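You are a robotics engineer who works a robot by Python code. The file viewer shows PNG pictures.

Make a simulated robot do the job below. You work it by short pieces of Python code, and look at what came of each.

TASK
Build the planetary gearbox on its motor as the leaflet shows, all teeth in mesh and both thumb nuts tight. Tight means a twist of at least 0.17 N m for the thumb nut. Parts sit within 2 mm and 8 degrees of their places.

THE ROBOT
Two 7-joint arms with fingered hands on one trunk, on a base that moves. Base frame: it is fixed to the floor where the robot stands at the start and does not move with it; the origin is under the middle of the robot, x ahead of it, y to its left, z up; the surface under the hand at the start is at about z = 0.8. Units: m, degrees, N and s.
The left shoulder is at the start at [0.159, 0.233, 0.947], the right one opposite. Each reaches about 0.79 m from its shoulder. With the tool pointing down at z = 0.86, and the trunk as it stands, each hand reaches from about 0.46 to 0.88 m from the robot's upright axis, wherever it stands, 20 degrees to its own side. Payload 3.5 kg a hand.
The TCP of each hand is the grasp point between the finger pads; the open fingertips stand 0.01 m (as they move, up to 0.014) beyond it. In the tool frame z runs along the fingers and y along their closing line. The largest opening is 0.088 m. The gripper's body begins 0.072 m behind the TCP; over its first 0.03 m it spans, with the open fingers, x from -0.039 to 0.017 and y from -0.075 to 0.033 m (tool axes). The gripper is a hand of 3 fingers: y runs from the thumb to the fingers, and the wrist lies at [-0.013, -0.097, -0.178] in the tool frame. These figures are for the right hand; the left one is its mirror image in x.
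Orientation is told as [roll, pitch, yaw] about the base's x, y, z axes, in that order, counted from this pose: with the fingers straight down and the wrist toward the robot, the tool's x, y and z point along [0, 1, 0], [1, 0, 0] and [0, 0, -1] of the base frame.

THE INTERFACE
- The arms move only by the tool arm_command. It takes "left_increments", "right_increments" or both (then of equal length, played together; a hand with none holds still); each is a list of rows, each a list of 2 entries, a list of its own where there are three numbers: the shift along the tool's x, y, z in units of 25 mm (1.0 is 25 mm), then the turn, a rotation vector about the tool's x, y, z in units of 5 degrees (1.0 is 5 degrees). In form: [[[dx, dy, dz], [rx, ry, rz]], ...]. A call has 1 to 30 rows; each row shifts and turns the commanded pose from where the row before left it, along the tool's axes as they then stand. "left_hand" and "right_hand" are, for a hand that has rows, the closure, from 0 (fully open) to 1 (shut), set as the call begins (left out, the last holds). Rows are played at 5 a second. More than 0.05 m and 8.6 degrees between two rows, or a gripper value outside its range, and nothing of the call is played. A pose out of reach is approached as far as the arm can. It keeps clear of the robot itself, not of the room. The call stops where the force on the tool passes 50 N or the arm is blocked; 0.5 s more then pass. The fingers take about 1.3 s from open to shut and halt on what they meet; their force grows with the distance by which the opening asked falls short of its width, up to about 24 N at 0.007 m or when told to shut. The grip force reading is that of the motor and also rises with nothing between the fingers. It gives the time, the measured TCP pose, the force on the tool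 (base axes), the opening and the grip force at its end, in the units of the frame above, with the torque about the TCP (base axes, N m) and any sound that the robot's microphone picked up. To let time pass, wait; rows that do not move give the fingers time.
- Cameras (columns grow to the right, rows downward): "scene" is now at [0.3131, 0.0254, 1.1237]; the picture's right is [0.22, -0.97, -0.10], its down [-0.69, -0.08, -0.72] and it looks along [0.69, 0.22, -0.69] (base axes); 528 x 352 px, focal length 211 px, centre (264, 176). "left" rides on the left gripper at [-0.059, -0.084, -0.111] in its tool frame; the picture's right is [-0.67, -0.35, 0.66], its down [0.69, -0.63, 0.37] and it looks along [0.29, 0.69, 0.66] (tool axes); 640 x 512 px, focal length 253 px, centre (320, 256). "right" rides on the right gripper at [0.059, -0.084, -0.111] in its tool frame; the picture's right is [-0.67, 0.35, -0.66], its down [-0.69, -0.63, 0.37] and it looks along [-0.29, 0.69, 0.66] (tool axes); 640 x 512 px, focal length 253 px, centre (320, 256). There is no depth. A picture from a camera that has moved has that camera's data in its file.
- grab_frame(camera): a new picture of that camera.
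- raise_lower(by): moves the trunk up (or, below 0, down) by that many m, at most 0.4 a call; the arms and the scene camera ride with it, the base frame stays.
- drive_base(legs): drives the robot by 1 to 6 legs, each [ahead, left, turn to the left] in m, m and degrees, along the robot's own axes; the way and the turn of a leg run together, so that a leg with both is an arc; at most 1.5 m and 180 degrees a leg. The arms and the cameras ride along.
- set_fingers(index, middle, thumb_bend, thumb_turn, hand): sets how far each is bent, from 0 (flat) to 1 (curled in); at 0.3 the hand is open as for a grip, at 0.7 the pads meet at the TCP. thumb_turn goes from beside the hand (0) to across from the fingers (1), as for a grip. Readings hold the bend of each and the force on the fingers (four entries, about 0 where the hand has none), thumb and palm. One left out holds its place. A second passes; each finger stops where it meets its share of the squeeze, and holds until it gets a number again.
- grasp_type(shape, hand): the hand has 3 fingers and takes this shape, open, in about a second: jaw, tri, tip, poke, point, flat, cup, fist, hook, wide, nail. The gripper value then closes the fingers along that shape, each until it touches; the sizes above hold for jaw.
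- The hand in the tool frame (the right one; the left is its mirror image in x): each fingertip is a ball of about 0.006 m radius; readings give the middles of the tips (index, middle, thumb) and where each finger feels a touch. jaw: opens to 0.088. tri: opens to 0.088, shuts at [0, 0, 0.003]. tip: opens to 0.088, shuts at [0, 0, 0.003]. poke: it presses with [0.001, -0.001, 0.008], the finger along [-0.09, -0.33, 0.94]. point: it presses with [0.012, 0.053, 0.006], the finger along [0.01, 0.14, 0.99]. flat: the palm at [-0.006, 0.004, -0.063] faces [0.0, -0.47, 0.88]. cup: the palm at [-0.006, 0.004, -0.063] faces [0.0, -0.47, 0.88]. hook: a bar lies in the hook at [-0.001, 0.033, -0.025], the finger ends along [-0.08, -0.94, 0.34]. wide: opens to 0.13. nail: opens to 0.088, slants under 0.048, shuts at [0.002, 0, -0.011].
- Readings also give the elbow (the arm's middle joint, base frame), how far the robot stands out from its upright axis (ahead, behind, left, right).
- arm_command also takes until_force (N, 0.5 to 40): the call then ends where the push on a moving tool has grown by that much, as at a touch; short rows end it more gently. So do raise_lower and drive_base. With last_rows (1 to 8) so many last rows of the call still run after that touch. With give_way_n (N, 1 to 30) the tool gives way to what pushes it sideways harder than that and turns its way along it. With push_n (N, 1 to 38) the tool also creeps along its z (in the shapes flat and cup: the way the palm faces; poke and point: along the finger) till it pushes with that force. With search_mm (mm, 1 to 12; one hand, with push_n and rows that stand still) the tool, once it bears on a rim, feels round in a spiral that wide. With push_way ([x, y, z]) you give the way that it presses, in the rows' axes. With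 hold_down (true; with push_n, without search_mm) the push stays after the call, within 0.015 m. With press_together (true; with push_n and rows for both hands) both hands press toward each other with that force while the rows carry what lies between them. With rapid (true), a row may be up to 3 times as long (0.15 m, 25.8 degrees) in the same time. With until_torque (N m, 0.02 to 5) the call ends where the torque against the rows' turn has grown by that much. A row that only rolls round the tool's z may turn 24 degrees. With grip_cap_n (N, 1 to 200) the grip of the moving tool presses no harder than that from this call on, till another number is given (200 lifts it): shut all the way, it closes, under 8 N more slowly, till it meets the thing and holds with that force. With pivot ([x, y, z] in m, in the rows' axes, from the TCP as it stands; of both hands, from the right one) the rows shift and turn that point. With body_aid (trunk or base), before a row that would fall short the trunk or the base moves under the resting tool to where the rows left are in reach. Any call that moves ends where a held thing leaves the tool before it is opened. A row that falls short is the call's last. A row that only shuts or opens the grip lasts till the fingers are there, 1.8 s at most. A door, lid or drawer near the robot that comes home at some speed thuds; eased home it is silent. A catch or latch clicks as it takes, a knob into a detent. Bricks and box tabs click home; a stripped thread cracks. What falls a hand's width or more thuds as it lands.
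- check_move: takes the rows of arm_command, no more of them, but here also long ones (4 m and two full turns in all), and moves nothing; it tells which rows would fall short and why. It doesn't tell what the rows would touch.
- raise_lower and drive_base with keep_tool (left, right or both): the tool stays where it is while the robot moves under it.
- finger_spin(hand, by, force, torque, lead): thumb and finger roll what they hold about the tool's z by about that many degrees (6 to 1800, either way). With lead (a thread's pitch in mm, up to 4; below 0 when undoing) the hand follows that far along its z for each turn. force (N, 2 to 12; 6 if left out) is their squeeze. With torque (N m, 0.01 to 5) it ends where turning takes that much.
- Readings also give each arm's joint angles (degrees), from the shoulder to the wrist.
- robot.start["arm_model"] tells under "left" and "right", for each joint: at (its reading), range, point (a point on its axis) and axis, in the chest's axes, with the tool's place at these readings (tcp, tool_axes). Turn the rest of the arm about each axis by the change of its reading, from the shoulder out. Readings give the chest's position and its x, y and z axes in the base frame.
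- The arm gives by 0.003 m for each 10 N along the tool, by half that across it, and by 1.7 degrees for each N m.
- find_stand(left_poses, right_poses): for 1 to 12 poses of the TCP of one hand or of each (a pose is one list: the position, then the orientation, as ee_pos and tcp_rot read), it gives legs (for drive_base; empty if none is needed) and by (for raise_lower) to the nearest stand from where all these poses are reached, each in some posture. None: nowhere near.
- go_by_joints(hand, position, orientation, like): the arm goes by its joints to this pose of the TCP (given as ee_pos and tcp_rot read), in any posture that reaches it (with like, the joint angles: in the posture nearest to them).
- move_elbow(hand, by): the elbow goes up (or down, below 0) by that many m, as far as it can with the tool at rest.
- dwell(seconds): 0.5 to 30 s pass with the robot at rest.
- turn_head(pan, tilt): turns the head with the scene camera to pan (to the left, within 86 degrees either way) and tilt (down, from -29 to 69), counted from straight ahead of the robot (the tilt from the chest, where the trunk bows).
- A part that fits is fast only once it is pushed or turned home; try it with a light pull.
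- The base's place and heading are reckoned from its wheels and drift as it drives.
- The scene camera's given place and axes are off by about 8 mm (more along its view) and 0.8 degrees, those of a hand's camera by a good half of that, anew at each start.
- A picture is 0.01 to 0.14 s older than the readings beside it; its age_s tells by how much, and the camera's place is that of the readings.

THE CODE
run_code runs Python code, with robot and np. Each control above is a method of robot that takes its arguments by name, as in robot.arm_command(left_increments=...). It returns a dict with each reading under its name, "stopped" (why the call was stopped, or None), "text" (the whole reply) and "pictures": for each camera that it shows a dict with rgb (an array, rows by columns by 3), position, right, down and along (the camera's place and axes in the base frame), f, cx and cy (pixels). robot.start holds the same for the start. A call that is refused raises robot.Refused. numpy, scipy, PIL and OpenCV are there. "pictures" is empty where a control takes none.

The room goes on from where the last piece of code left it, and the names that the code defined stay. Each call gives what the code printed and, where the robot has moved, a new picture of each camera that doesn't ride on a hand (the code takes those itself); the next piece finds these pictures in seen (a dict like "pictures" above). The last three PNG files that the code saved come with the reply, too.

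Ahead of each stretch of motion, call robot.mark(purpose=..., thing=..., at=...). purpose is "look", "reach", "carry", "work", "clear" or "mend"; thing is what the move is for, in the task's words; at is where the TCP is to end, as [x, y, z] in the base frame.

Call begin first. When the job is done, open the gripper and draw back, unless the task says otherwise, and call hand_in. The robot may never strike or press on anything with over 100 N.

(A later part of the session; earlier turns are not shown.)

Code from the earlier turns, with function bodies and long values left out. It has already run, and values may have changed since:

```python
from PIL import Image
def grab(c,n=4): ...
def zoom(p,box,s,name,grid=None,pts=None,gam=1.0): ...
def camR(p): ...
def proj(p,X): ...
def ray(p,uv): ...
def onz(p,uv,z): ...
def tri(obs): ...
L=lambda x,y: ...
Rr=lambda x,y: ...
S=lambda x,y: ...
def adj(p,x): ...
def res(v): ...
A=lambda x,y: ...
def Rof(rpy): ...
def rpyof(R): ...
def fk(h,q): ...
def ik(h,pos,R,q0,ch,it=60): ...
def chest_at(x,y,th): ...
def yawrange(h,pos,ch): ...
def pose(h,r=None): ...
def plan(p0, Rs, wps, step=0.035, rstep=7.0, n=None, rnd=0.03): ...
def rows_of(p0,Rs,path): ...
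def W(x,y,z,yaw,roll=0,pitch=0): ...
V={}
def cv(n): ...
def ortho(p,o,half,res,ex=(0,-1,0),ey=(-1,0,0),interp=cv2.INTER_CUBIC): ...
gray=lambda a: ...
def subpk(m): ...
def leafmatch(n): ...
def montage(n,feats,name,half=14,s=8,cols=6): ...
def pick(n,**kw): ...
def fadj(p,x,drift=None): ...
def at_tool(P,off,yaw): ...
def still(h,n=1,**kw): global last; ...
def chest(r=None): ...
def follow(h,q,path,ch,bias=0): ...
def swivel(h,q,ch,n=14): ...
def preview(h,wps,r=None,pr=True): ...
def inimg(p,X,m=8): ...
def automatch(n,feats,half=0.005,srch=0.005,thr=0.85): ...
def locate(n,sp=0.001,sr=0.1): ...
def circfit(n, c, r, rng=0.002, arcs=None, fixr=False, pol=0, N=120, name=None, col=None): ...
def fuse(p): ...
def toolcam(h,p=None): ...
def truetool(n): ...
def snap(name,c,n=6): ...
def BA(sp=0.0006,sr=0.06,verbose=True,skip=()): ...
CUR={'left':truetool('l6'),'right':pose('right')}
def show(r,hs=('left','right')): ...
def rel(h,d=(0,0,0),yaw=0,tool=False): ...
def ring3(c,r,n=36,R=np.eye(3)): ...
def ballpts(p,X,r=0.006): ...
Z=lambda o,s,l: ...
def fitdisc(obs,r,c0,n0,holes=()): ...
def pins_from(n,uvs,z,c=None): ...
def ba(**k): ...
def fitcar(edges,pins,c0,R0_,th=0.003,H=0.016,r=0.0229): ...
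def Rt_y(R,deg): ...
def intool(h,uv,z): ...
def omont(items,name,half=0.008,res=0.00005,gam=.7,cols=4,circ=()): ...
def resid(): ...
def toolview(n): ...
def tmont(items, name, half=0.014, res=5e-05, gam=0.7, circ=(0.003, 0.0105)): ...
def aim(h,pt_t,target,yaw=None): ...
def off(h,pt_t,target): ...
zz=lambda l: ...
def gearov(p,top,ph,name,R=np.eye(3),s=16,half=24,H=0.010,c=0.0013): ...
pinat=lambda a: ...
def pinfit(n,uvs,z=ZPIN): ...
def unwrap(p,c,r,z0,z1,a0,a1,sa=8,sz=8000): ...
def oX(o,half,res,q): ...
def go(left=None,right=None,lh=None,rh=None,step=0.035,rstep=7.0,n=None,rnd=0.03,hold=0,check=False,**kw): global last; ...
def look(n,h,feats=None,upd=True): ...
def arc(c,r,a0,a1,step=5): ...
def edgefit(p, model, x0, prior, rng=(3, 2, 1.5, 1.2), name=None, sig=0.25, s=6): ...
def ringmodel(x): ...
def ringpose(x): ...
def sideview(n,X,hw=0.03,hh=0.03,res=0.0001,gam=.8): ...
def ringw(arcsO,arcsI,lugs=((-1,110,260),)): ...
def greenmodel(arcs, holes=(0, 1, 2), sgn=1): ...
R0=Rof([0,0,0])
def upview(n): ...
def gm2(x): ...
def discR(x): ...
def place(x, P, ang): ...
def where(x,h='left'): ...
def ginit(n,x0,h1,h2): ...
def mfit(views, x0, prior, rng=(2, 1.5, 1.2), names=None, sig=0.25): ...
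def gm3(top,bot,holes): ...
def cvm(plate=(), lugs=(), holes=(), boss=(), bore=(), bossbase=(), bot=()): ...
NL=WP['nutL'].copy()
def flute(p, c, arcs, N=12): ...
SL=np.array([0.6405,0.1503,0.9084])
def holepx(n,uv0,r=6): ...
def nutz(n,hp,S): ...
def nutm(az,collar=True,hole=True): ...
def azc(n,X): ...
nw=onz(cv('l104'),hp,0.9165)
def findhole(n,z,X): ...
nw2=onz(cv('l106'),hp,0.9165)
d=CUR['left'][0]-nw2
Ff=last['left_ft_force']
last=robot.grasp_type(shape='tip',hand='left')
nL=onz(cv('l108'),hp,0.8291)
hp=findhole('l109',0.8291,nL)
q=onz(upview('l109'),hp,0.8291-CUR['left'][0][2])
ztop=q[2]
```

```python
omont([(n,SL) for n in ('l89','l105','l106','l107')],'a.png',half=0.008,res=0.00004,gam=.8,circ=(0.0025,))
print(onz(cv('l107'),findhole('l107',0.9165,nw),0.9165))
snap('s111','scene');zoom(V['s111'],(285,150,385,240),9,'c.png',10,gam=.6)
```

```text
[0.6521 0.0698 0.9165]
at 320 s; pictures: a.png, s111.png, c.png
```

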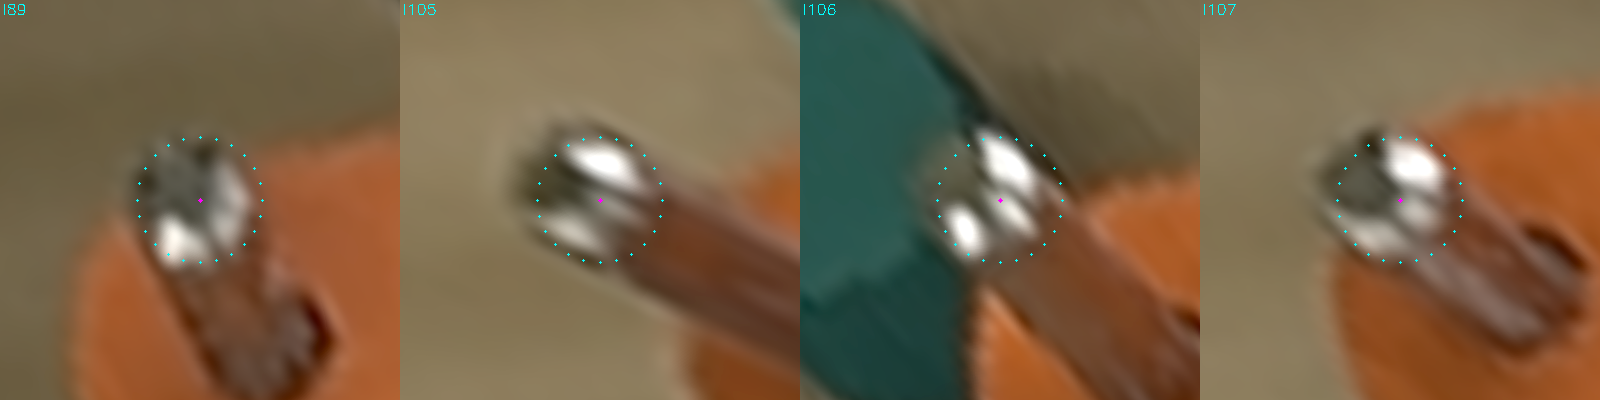

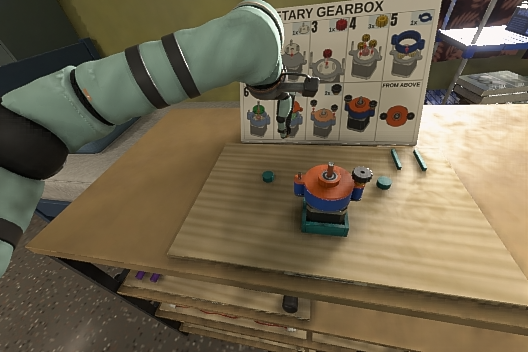

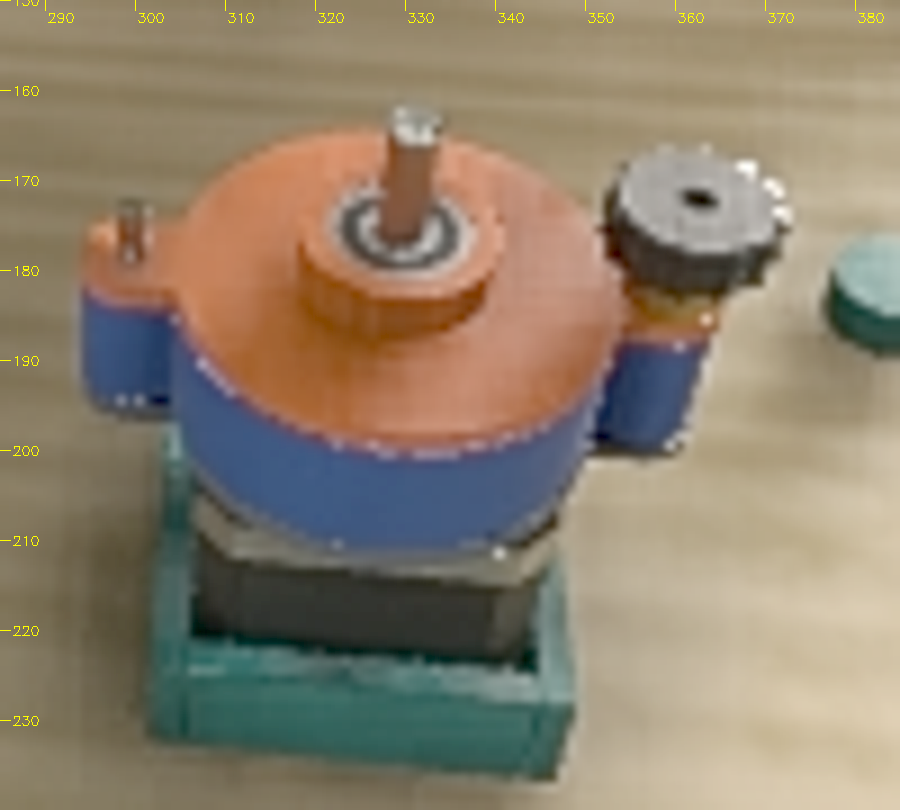

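```python
SL=np.array([0.6407,0.1511,0.9084])
nt=onz(upview('l111'),holepx('l111',(327,301)),ztop);print(nt)
nb_t=R0.T@(nt-[0,0,0.019])
tg=at_tool(SL+[0,0,0.0035],nb_t,10);print(tg[0])
go(left=[W(0.74,0.19,0.94,4),W(0.662,0.158,0.948,9),(tg[0]+[0,0,0.012],tg[1]),tg],rnd=0.015,step=0.03,hold=2)
look('l112','left',feats=['puck'])
print(holepx('l112',(327,301)));off('left',nb_t,SL)
zoom(V['l112'],(300,260,400,360),10,'a.png',10,gam=.5,pts=[proj(cv('l112'),SL-[0,0,d]) for d in (0,0.006,0.011)])
snap('s112','scene');zoom(V['s112'],(275,140,335,200),14,'c.png',10,gam=.6)
```

```text
[0.0008 0.0007 0.0014]
[0.64   0.1503 0.9295]
t 322.6 stopped: None
left [0.6414, 0.1491, 0.9291] [0.0, 0.2, 10.3] F [0.3, -0.2, 1.0] M [-0.01, 0.05, 0.02] w 0.0206 grip 6.2 [5.6, 0.0, 0.1, 0.0, 5.6, 0.0] tips [[-0.0001, 0.0145, 0.0031], [0.0071, -0.0021, -0.0487], [-0.0001, -0.0178, 0.0025]] elbow z 1.1066
   left_mean force : [-0.24, 0.01, -0.57]
   left_touch : [[0.0, 0.0112, 0.0027], None, [-0.0004, -0.0128, 0.0021]]
   right_mean force : [-0.3, -0.32, 0.0]
l112 n 46 dpos(base,mm) [-0.47 -0.47  0.02] drot deg [-0.07 -0.    0.09] sd [0.37 0.35 0.27] rms 0.7
l112 45 ['puck'] 
 true [0.6409 0.1485 0.9291] [-0.    0.27 10.26] minus CUR mm [ 0.83 -1.82 -0.44] [-0.    0.27  0.26]
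[328.0138 301.3616]
offset mm [ 0.74 -1.83  3.06]
at 323 s; pictures: scene, a.png, s112.png, c.png
```

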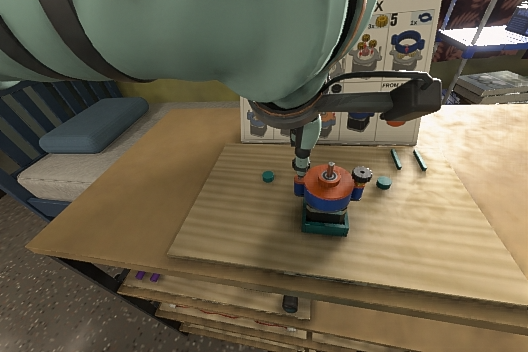

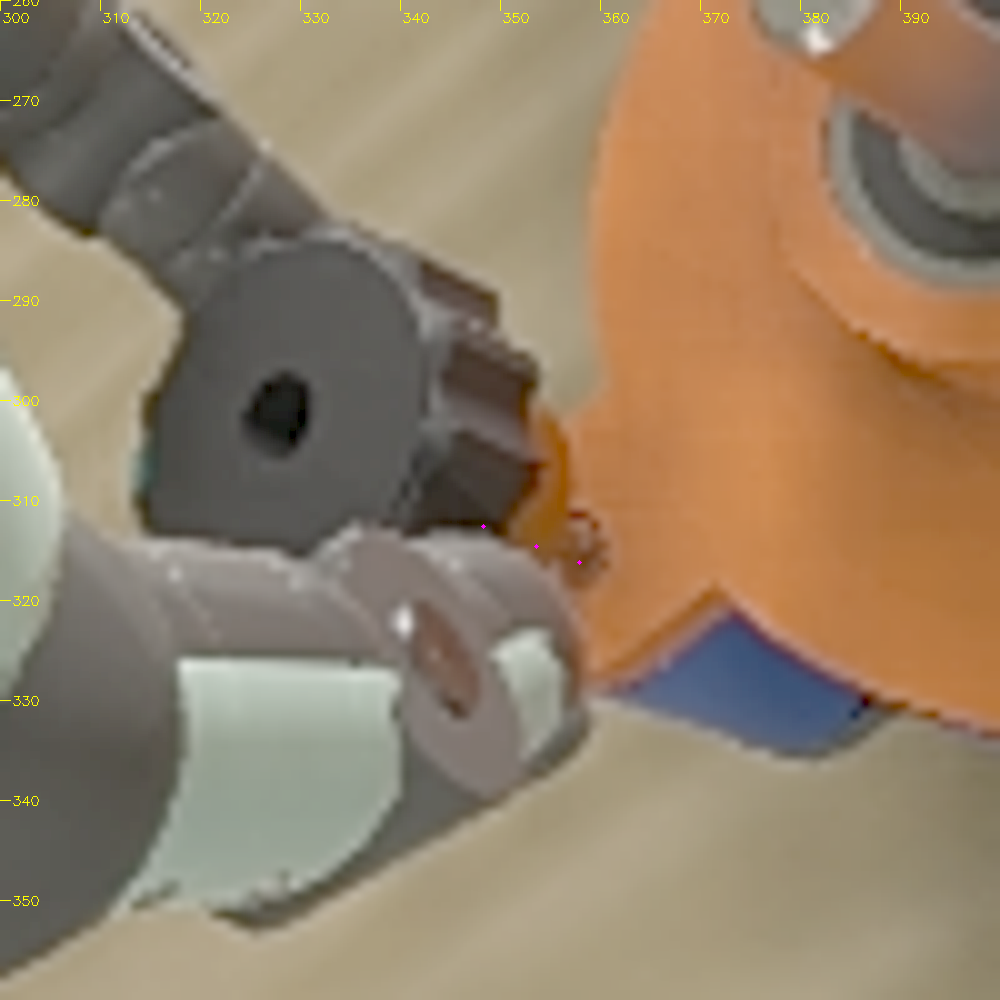

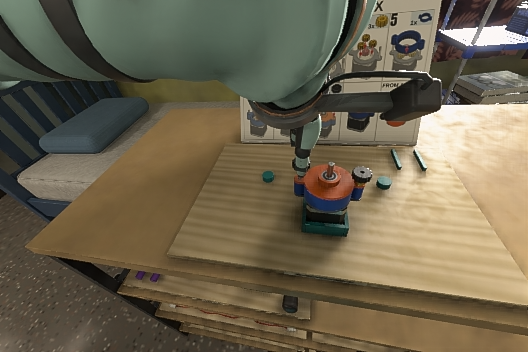

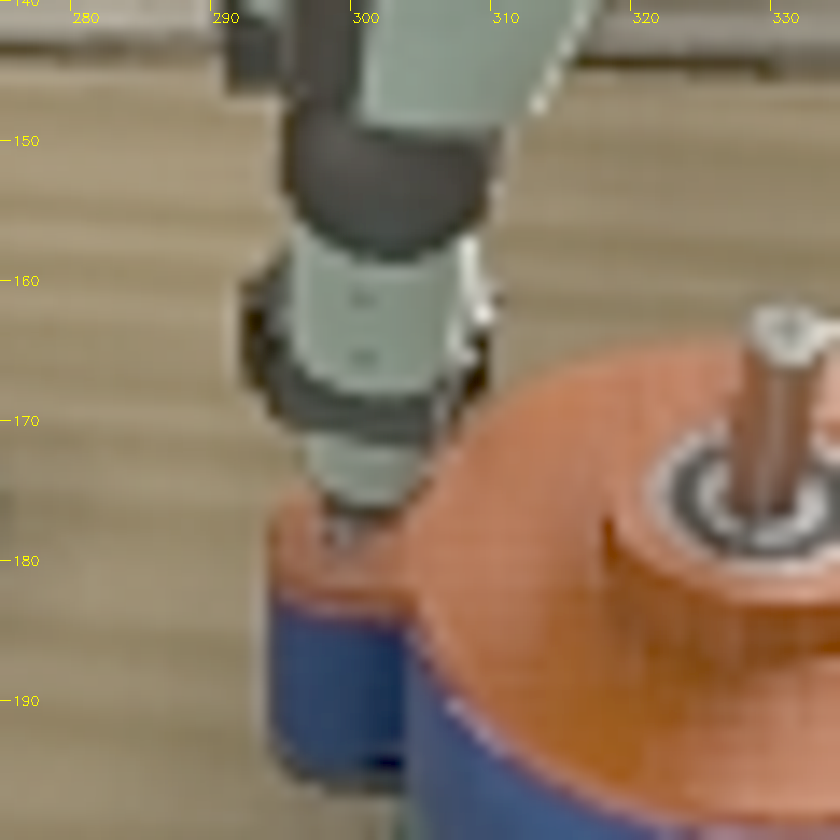

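```python
sb=onz(cv('l112'),(357.8,315.0),0.8975);print(sb)
SL2=np.r_[0.35*SL[:2]+0.65*sb[:2],0.9084];off('left',nb_t,SL2)
go(left=[at_tool(SL2+[0,0,0.0012],nb_t,10.2)],hold=2)
look('l113','left',feats=['puck'])
print(holepx('l113',(327,301)));off('left',nb_t,SL2)
zoom(V['l113'],(300,260,400,360),10,'a.png',10,gam=.5,pts=[proj(cv('l113'),SL2-[0,0,d]) for d in (0,0.006,0.011)])
```

```text
[0.6415 0.1508 0.8975]
offset mm [ 0.25 -1.65  3.06]
t 323.3 stopped: None
left [0.6387, 0.1505, 0.9274] [0.1, -0.2, 10.3] F [0.9, -0.3, -0.6] M [0.01, 0.01, 0.01] w 0.0206 grip 5.7 [5.6, 0.0, 0.0, 0.0, 5.6, 0.0] tips [[-0.0001, 0.0145, 0.0031], [0.0071, -0.0021, -0.0487], [-0.0001, -0.0178, 0.0025]] elbow z 1.108
   left_mean force : [0.06, 0.09, -0.3]
   left_touch : [[0.0003, 0.011, 0.0031], None, [-0.0002, -0.0132, 0.002]]
   right_mean force : [0.04, 0.08, 0.05]
l113 n 46 dpos(base,mm) [ 0.94 -0.51  0.03] drot deg [-0.01  0.05  0.02] sd [0.33 0.41 0.3 ] rms 0.43
l113 45 ['puck'] 
 true [0.6401 0.1498 0.9269] [ 0.15 -0.21 10.22] minus CUR mm [-0.47 -0.3  -0.28] [ 0.15 -0.21  0.02]
[328.0028 301.4022]
offset mm [-0.42 -0.24  0.93]
at 323 s; pictures: scene, l113.png, a.png
```

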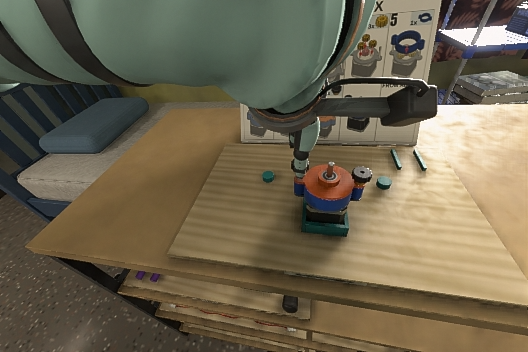

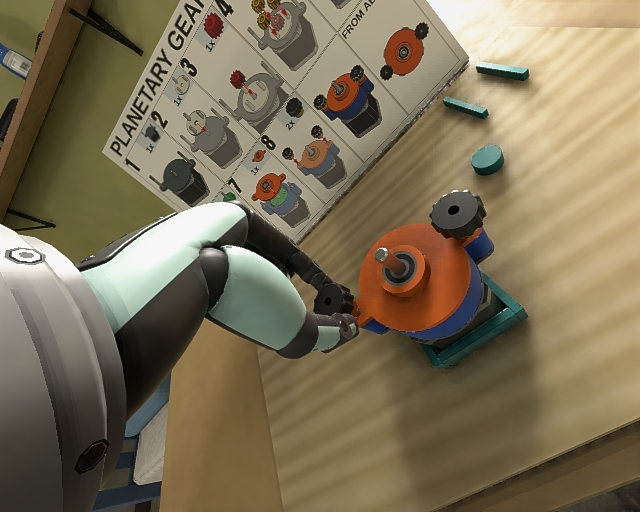

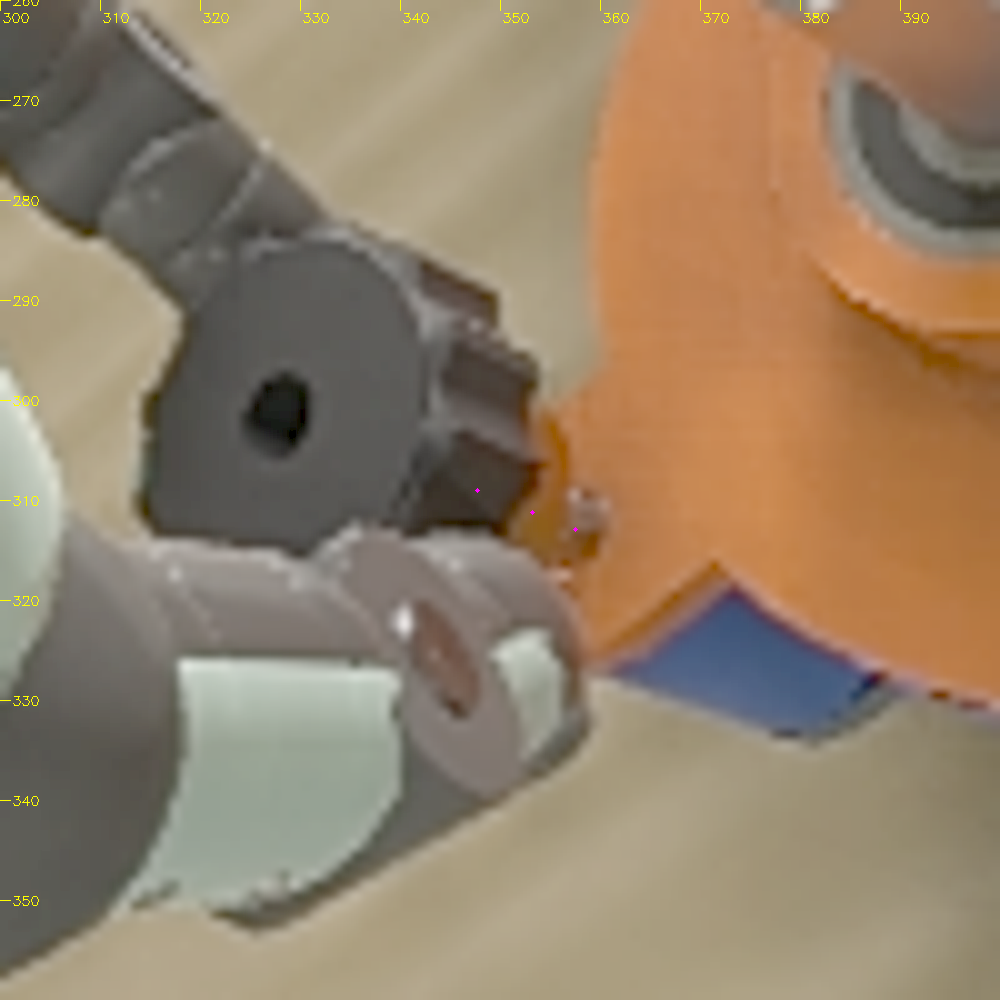

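```python
p,R=CUR['left']
go(left=[(p+[0.0004,0.0001,-0.001],R),(p+[0.0004,0.0003,-0.012],R)],step=0.0012,rnd=0.0003,hold=1,until_force=2)
look('l114','left',feats=['puck'])
hp=holepx('l114',(327,301));print(hp);off('left',nb_t,SL2);print('nut top',nutz('l114',hp,SL2))
zoom(V['l114'],(300,260,400,360),10,'a.png',10,gam=.5)
snap('s114','scene');zoom(V['s114'],(275,140,335,200),14,'c.png',10,gam=.6)
```

```text
t 326.3 stopped: stopped in row 12 (left hand): the force on the tool changed by as much as was asked; the commanded pose now lies on the row's line, as far along as the tool got
left [0.6403, 0.1522, 0.9183] [0.1, -0.2, 10.4] F [-0.1, 0.6, 0.5] M [-0.01, 0.03, -0.04] w 0.0183 grip 5.9 [4.7, 0.0, 0.1, 0.1, 4.1, 0.0] tips [[-0.0001, 0.013, 0.0035], [0.0071, -0.0021, -0.0487], [0.0006, -0.0159, 0.0024]] elbow z 1.1045
   left_touch : [[0.0002, 0.0111, 0.003], None, [0.0004, -0.0131, 0.0027]]
   stopped in row 12 (left hand) : the force on the tool changed by as much as was asked; the commanded pose now lies on the row's line, as far along as the tool got
 CUR from reading left
l114 n 48 dpos(base,mm) [-0.1  -0.99  0.28] drot deg [ 0.04 -0.06 -0.08] sd [0.39 0.46 0.36] rms 1.34
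l114 47 ['puck'] 
 true [0.6404 0.1505 0.9184] [ 0.11 -0.15 10.17] minus CUR mm [ 0.15 -1.75  0.07] [ 0.01  0.05 -0.23]
[327.6629 301.7389]
offset mm [-0.06  0.41 -7.65]
nut top (np.float64(0.9201), np.float64(0.55))
at 326 s; pictures: scene, a.png, s114.png, c.png
```

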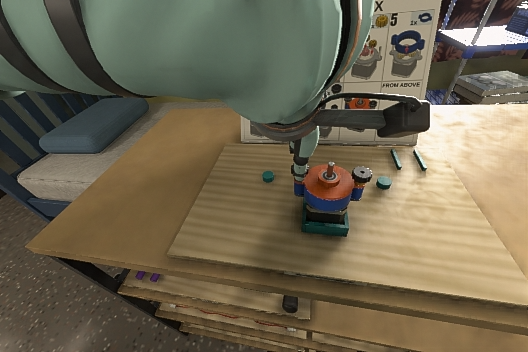

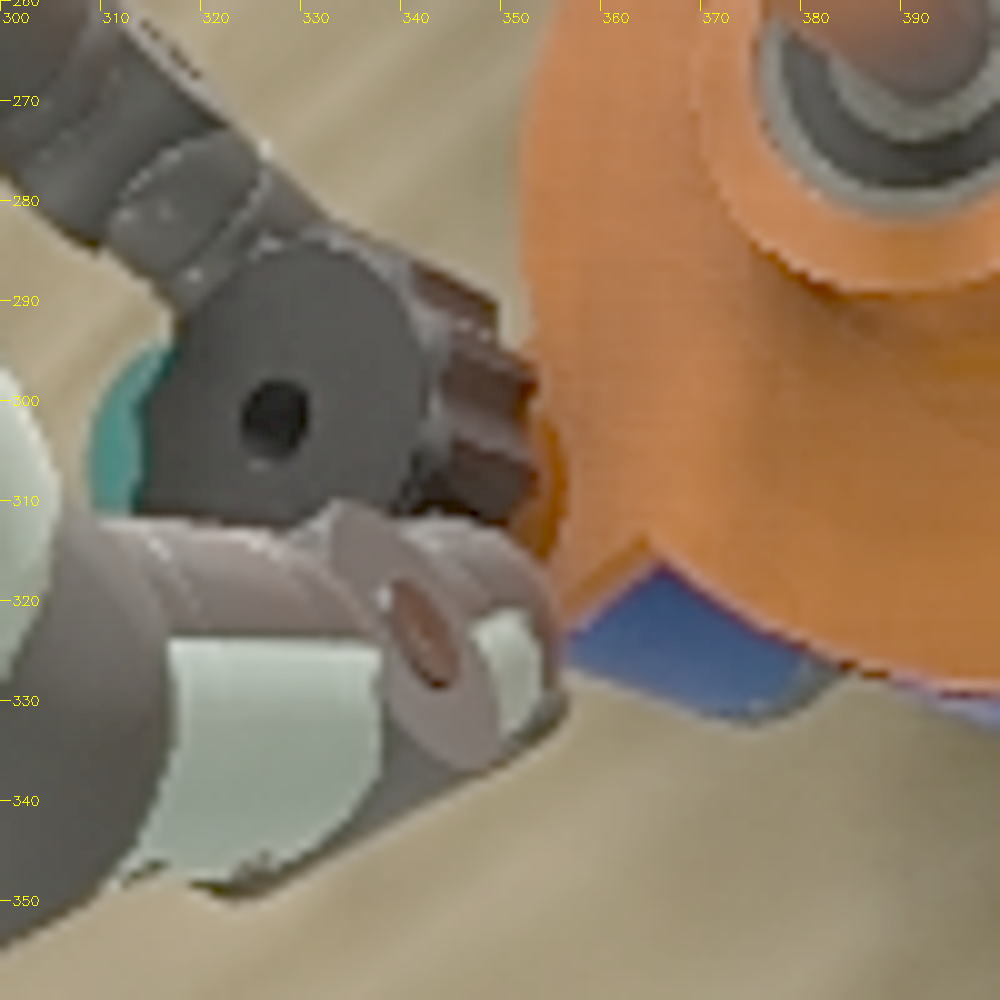

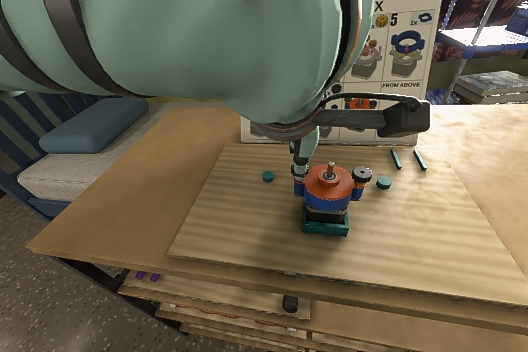

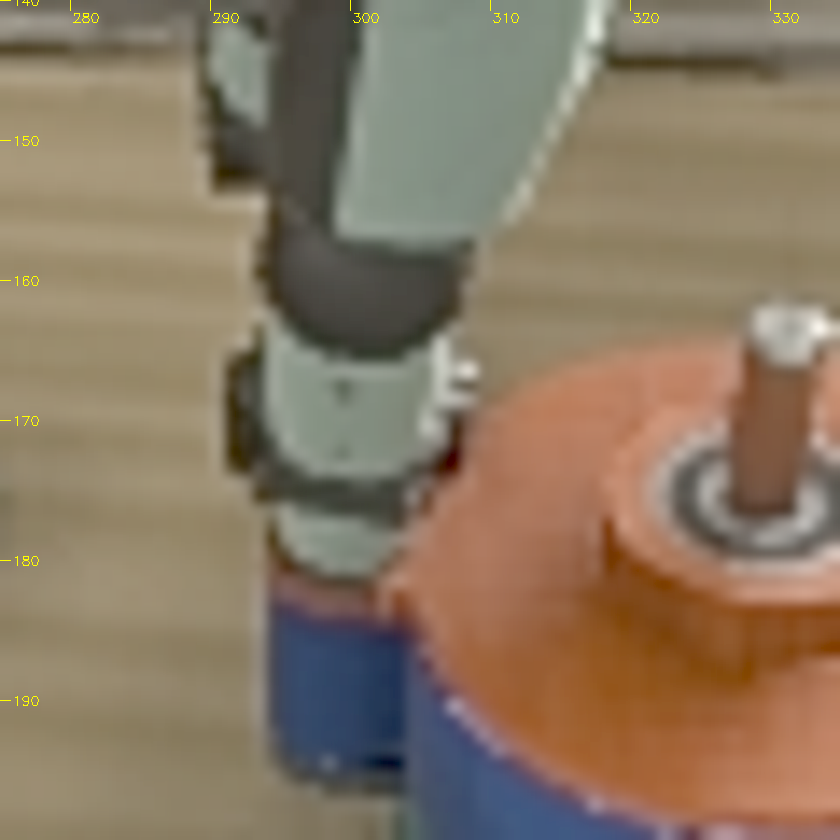

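```python
robot.mark(purpose='work',thing='thumb nut',at=[SL2[0],SL2[1],0.914])
last=robot.finger_spin(hand='left',by=980,force=6,lead=1.0);show(last,('left',))
look('l115','left',feats=['puck'])
hp=findhole('l115',0.9175,SL2);zt=nutz('l115',hp,SL2);print(hp,'nut top',zt,onz(upview('l115'),hp,zt[0]-CUR['left'][0][2]))
zoom(V['l115'],(300,260,400,360),10,'a.png',10,gam=.5)
snap('s115','scene');zoom(V['s115'],(275,140,335,200),14,'c.png',10,gam=.6)
```

```text
t 385.6 stopped: it turns too hard, or the strokes slip, at about 0.03 N m
left [0.6386, 0.1506, 0.9155] [0.1, -0.2, 10.3] F [0.0, -0.1, -0.1] M [0.06, -0.01, 0.03] w 0.0283 grip 0.0 [0.0, 0.0, 0.0, 0.0, 0.1, 0.1] tips [[-0.0017, 0.0182, 0.0025], [0.0074, -0.002, -0.0444], [0.0009, -0.0209, 0.0027]] elbow z 1.1044
   fingers rolled : 974.0
   strokes : 30
l115 n 48 dpos(base,mm) [ 1.13 -0.4   0.03] drot deg [-0.07 -0.07 -0.08] sd [0.33 0.56 0.38] rms 1.0
l115 47 ['puck'] 
 true [0.64   0.1499 0.9153] [ 0.16 -0.15 10.22] minus CUR mm [-0.41 -0.55 -3.1 ] [0.05 0.   0.04]
[327.0882 301.3717] nut top (np.float64(0.9168), np.float64(0.37)) [0.0011 0.0011 0.0015]
at 386 s; pictures: scene, a.png, s115.png, c.png
```

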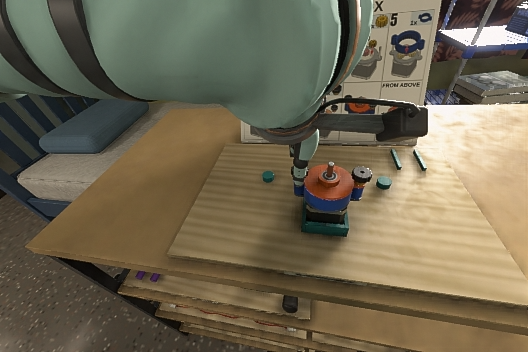

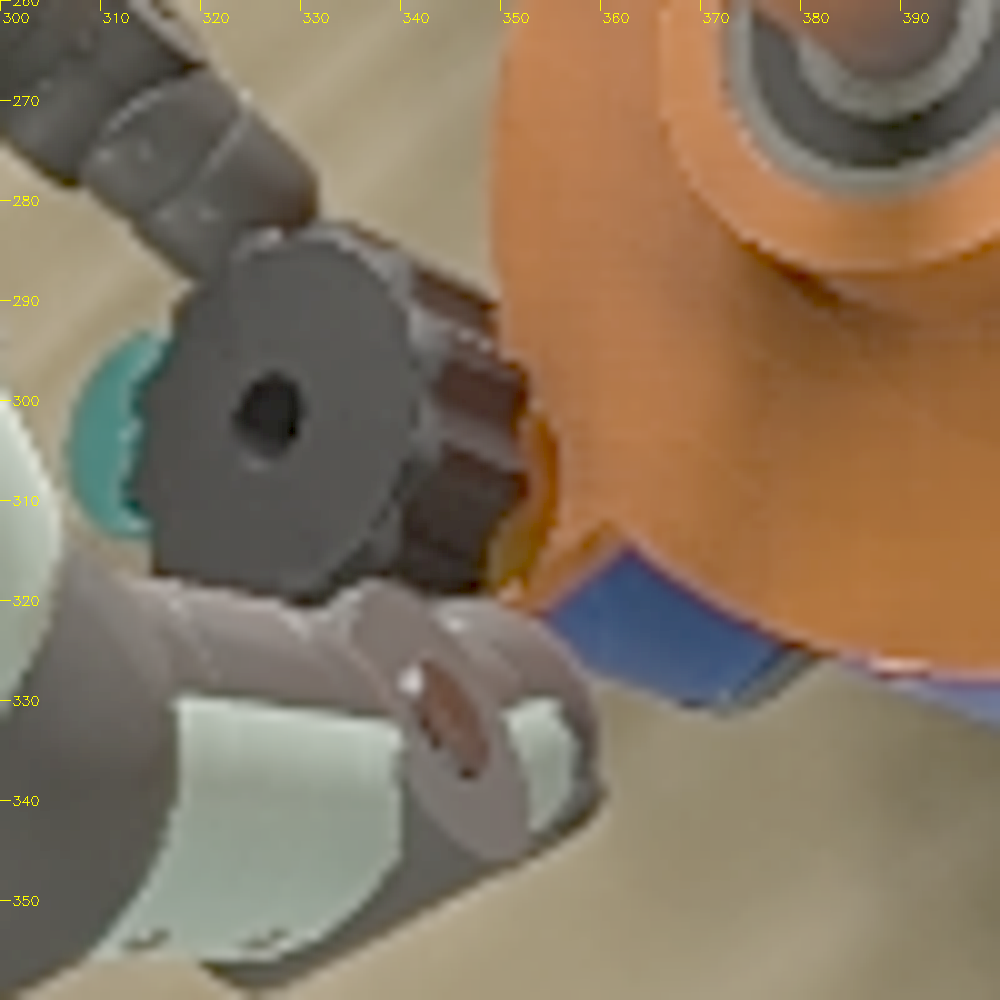

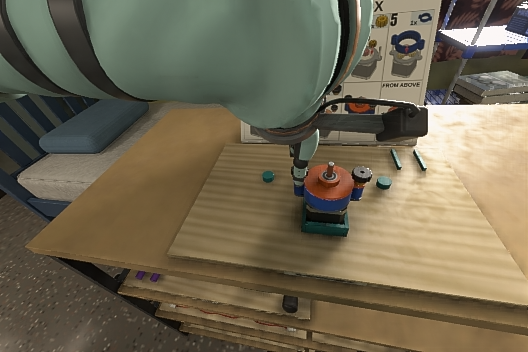

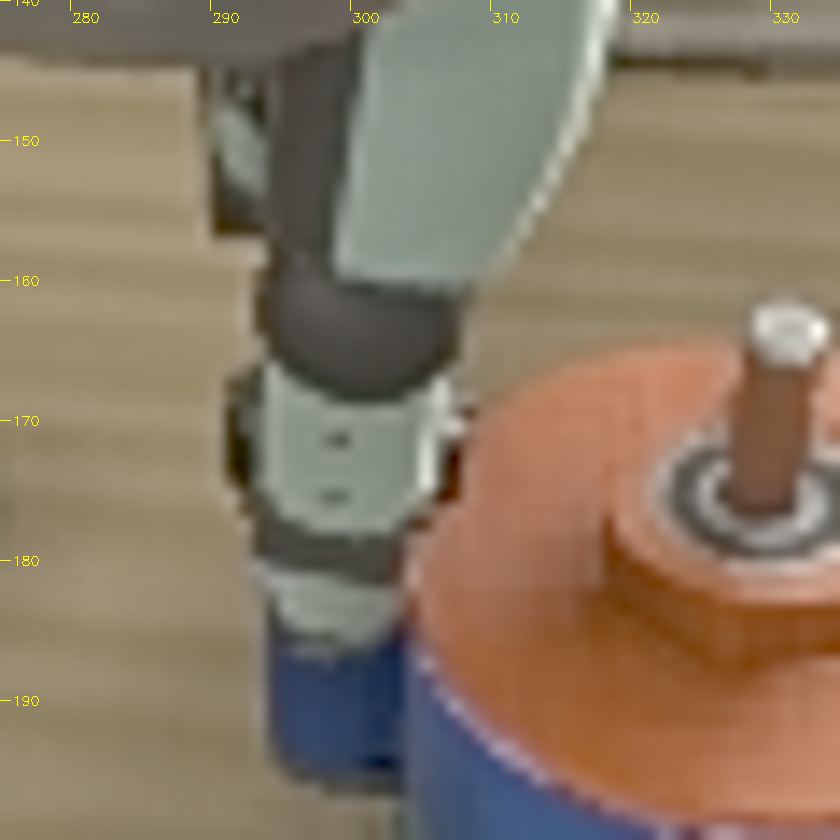

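```python
nl=onz(cv('l115'),hp,0.9167);print(nl)
NT=np.array([nl[0],nl[1],0.9128]);ot=(0.0008,0.0015,0)
w=[at_tool(NT+[0,0,0.012],ot,12),at_tool(NT+[0,0,0.018],ot,26)]
go(left=w+[at_tool(NT+[0,0,0.008],ot,40),at_tool(NT,ot,40),at_tool(NT,ot,0),at_tool(NT,ot,-35)],check=True)
```

```text
[0.641  0.1513 0.9167]
[0.6397 0.1502 0.9248] [ 0.  0. 12.] q [ 140.   56.  -83.  114.  118. -108.  129.] elbow [0.469 0.42  1.111]
[0.64   0.1499 0.9308] [ 0.  0. 26.] q [ 147.   52.  -90.  110.  125. -113.  143.] elbow [0.464 0.393 1.137]
[0.6404 0.1497 0.9208] [ 0.  0. 40.] q [ 152.   46.  -97.  106.  132. -115.  157.] elbow [0.463 0.364 1.153]
[0.6404 0.1497 0.9128] [ 0.  0. 40.] q [ 151.   46.  -98.  107.  131. -114.  157.] elbow [0.466 0.364 1.15 ]
[0.6395 0.1505 0.9128] [0. 0. 0.] q [ 133.   59.  -77.  117.  111. -102.  115.] elbow [0.472 0.441 1.086]
[0.6393 0.1515 0.9128] [  0.   0. -35.] q [118.  64. -62. 116. 111. -86.  67.] elbow [0.468 0.479 1.032]
every row is in reach
left fingertips at the last pose, as now bent (base frame): [[0.653, 0.141, 0.91], [0.641, 0.159, 0.957], [0.622, 0.165, 0.911]]
at 386 s; pictures: scene
```

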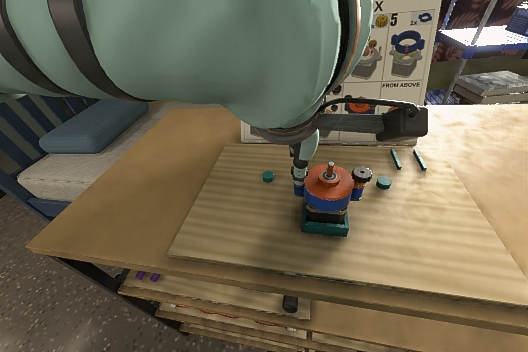

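```python
robot.mark(purpose='reach',thing='thumb nut',at=list(NT))
go(left=w,lh=0.6,step=0.008,rnd=0.003)
last=robot.grasp_type(shape='tri',hand='left')
go(left=[at_tool(NT+[0,0,0.010],ot,38),at_tool(NT,ot,38)],lh=0.58,step=0.005,rstep=5,rnd=0.003,hold=2)
look('l116','left',feats=['puck'])
hp=findhole('l116',0.9167,nl);q=onz(upview('l116'),hp,0.9167-CUR['left'][0][2]);print(hp,onz(cv('l116'),hp,0.9167),q)
zoom(V['l116'],(300,260,400,360),10,'a.png',10,gam=.5)
```

```text
t 387.0 stopped: None
left [0.6392, 0.15, 0.93] [-0.3, 0.2, 25.8] F [0.1, 0.0, 0.4] M [0.0, 0.03, -0.04] w 0.0344 grip 0.0 [0.0, 0.0, 0.0, 0.0, 0.0, 0.0] tips [[-0.0002, 0.0235, 0.0044], [0.0073, -0.0029, -0.0393], [-0.0003, -0.024, 0.0021]] elbow z 1.1342
t 389.9 stopped: None
left [0.6397, 0.1506, 0.9128] [0.1, -0.1, 38.2] F [0.3, 0.2, 0.3] M [0.0, -0.01, 0.04] w 0.0361 grip 0.0 [0.0, 0.1, 0.0, 0.0, 0.0, 0.1] tips [[-0.0068, 0.0245, 0.0028], [0.0069, 0.0245, 0.0039], [-0.0001, -0.0247, 0.0035]] elbow z 1.1499
   left_mean force : [-0.47, -0.01, 0.21]
   right_mean force : [0.29, -0.32, 0.1]
l116 n 29 dpos(base,mm) [ 0.49 -2.07  0.48] drot deg [-0.    0.05 -0.02] sd [0.43 0.38 0.31] rms 1.53
l116 28 ['puck'] 
 true [0.6407 0.1483 0.9128] [ 0.15  0.11 38.16] minus CUR mm [ 0.31 -1.45 -0.  ] [0.15 0.11 0.16]
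[322.8923 300.191 ] [0.641  0.1511 0.9167] [0.002  0.002  0.0039]
at 390 s; pictures: scene, l116.png, a.png
```

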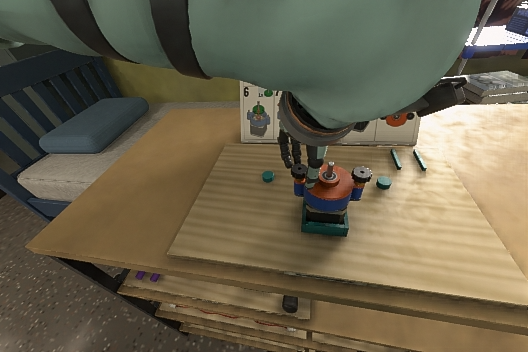

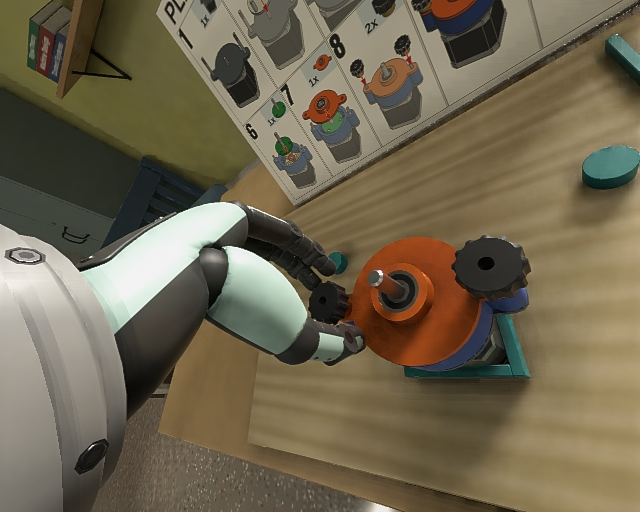

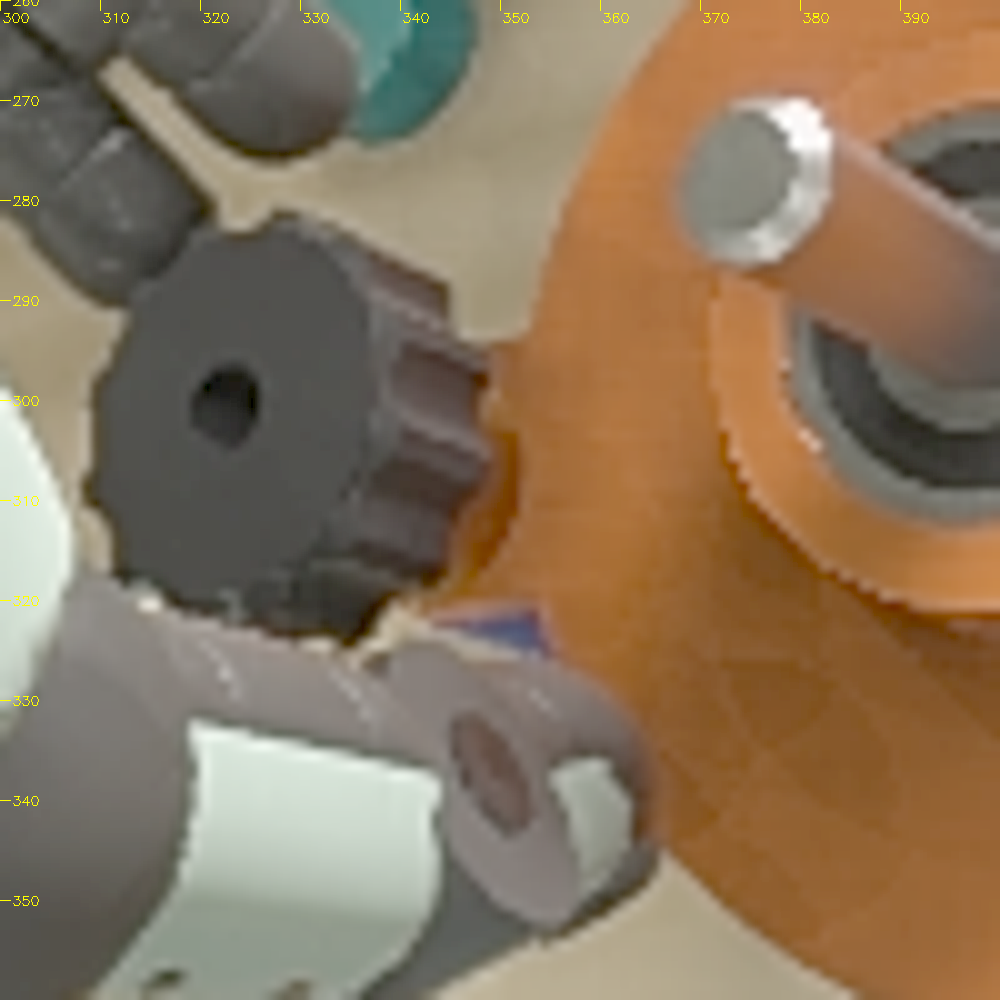

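```python
robot.mark(purpose='work',thing='thumb nut',at=list(NT))
still('left',1,left_hand=1.0,grip_cap_n=24)
last=robot.arm_command(left_increments=[[[0,0,0],[0,0,0.8]]]*18,until_torque=0.25);show(last,('left',))
CUR['left']=pose('left')
look('l117','left',feats=['puck'])
hp=findhole('l117',0.9165,nl);nl2=onz(cv('l117'),hp,0.9165);print(hp,nl2,onz(upview('l117'),hp,0.9165-CUR['left'][0][2]))
d=CUR['left'][0]-nl2;Ff=last['left_ft_force'];print('torque about nut',last['left_moment'][2]+d[0]*Ff[1]-d[1]*Ff[0])
zoom(V['l117'],(300,260,400,360),10,'c.png',10,gam=.5)
omont([(n,np.r_[onz(cv(n),findhole(n,0.9165,nl),0.9165)[:2],0.9055]) for n in ('l116','l117')],'a.png',half=0.015,res=0.00005,gam=.5,circ=(0.012,))
```

```text
t 391.2 stopped: None
left [0.6394, 0.1503, 0.9127] [0.1, -0.1, 38.2] F [-0.4, -1.3, 0.1] M [0.03, 0.0, 0.01] w 0.0177 grip 17.4 [6.3, 7.8, 0.1, 0.1, 14.4, 0.0] tips [[-0.0056, 0.0127, 0.0025], [0.0081, 0.015, 0.0027], [-0.0003, -0.0159, 0.0027]] elbow z 1.1499
   left_mean force : [0.0, 0.44, 0.05]
   left_touch : [[-0.0052, 0.0098, 0.0028], [0.0061, 0.0119, 0.0028], [0.0005, -0.0117, 0.002]]
   right_mean force : [0.12, 0.07, 0.04]
t 395.2 stopped: None
left [0.6389, 0.1504, 0.9129] [0.3, -0.2, -33.8] F [-3.6, -1.8, 0.4] M [0.01, 0.01, 0.04] w 0.0136 grip 23.9 [10.2, 14.4, 0.0, 0.0, 25.0, 0.0] tips [[-0.0075, 0.012, 0.0035], [0.0063, 0.0148, 0.0034], [-0.0003, -0.0162, 0.0026]] elbow z 1.0333
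   left_touch : [[-0.0047, 0.0098, 0.0031], [0.0052, 0.0117, 0.0035], [-0.0002, -0.0114, 0.0037]]
l117 n 28 dpos(base,mm) [ 0.02 -0.   -0.01] drot deg [-0.05  0.06  0.06] sd [0.34 0.4  0.29] rms 1.87
l117 27 ['puck'] 
 true [0.6392 0.1503 0.9126] [  0.23  -0.26 -33.83] minus CUR mm [ 0.28 -0.06 -0.33] [-0.07 -0.06 -0.03]
[323.0642 301.0759] [0.6415 0.1513 0.9165] [0.0014 0.0021 0.0039]
torque about nut 0.04075808375799361
at 395 s; pictures: scene, l117.png, c.png, a.png
```

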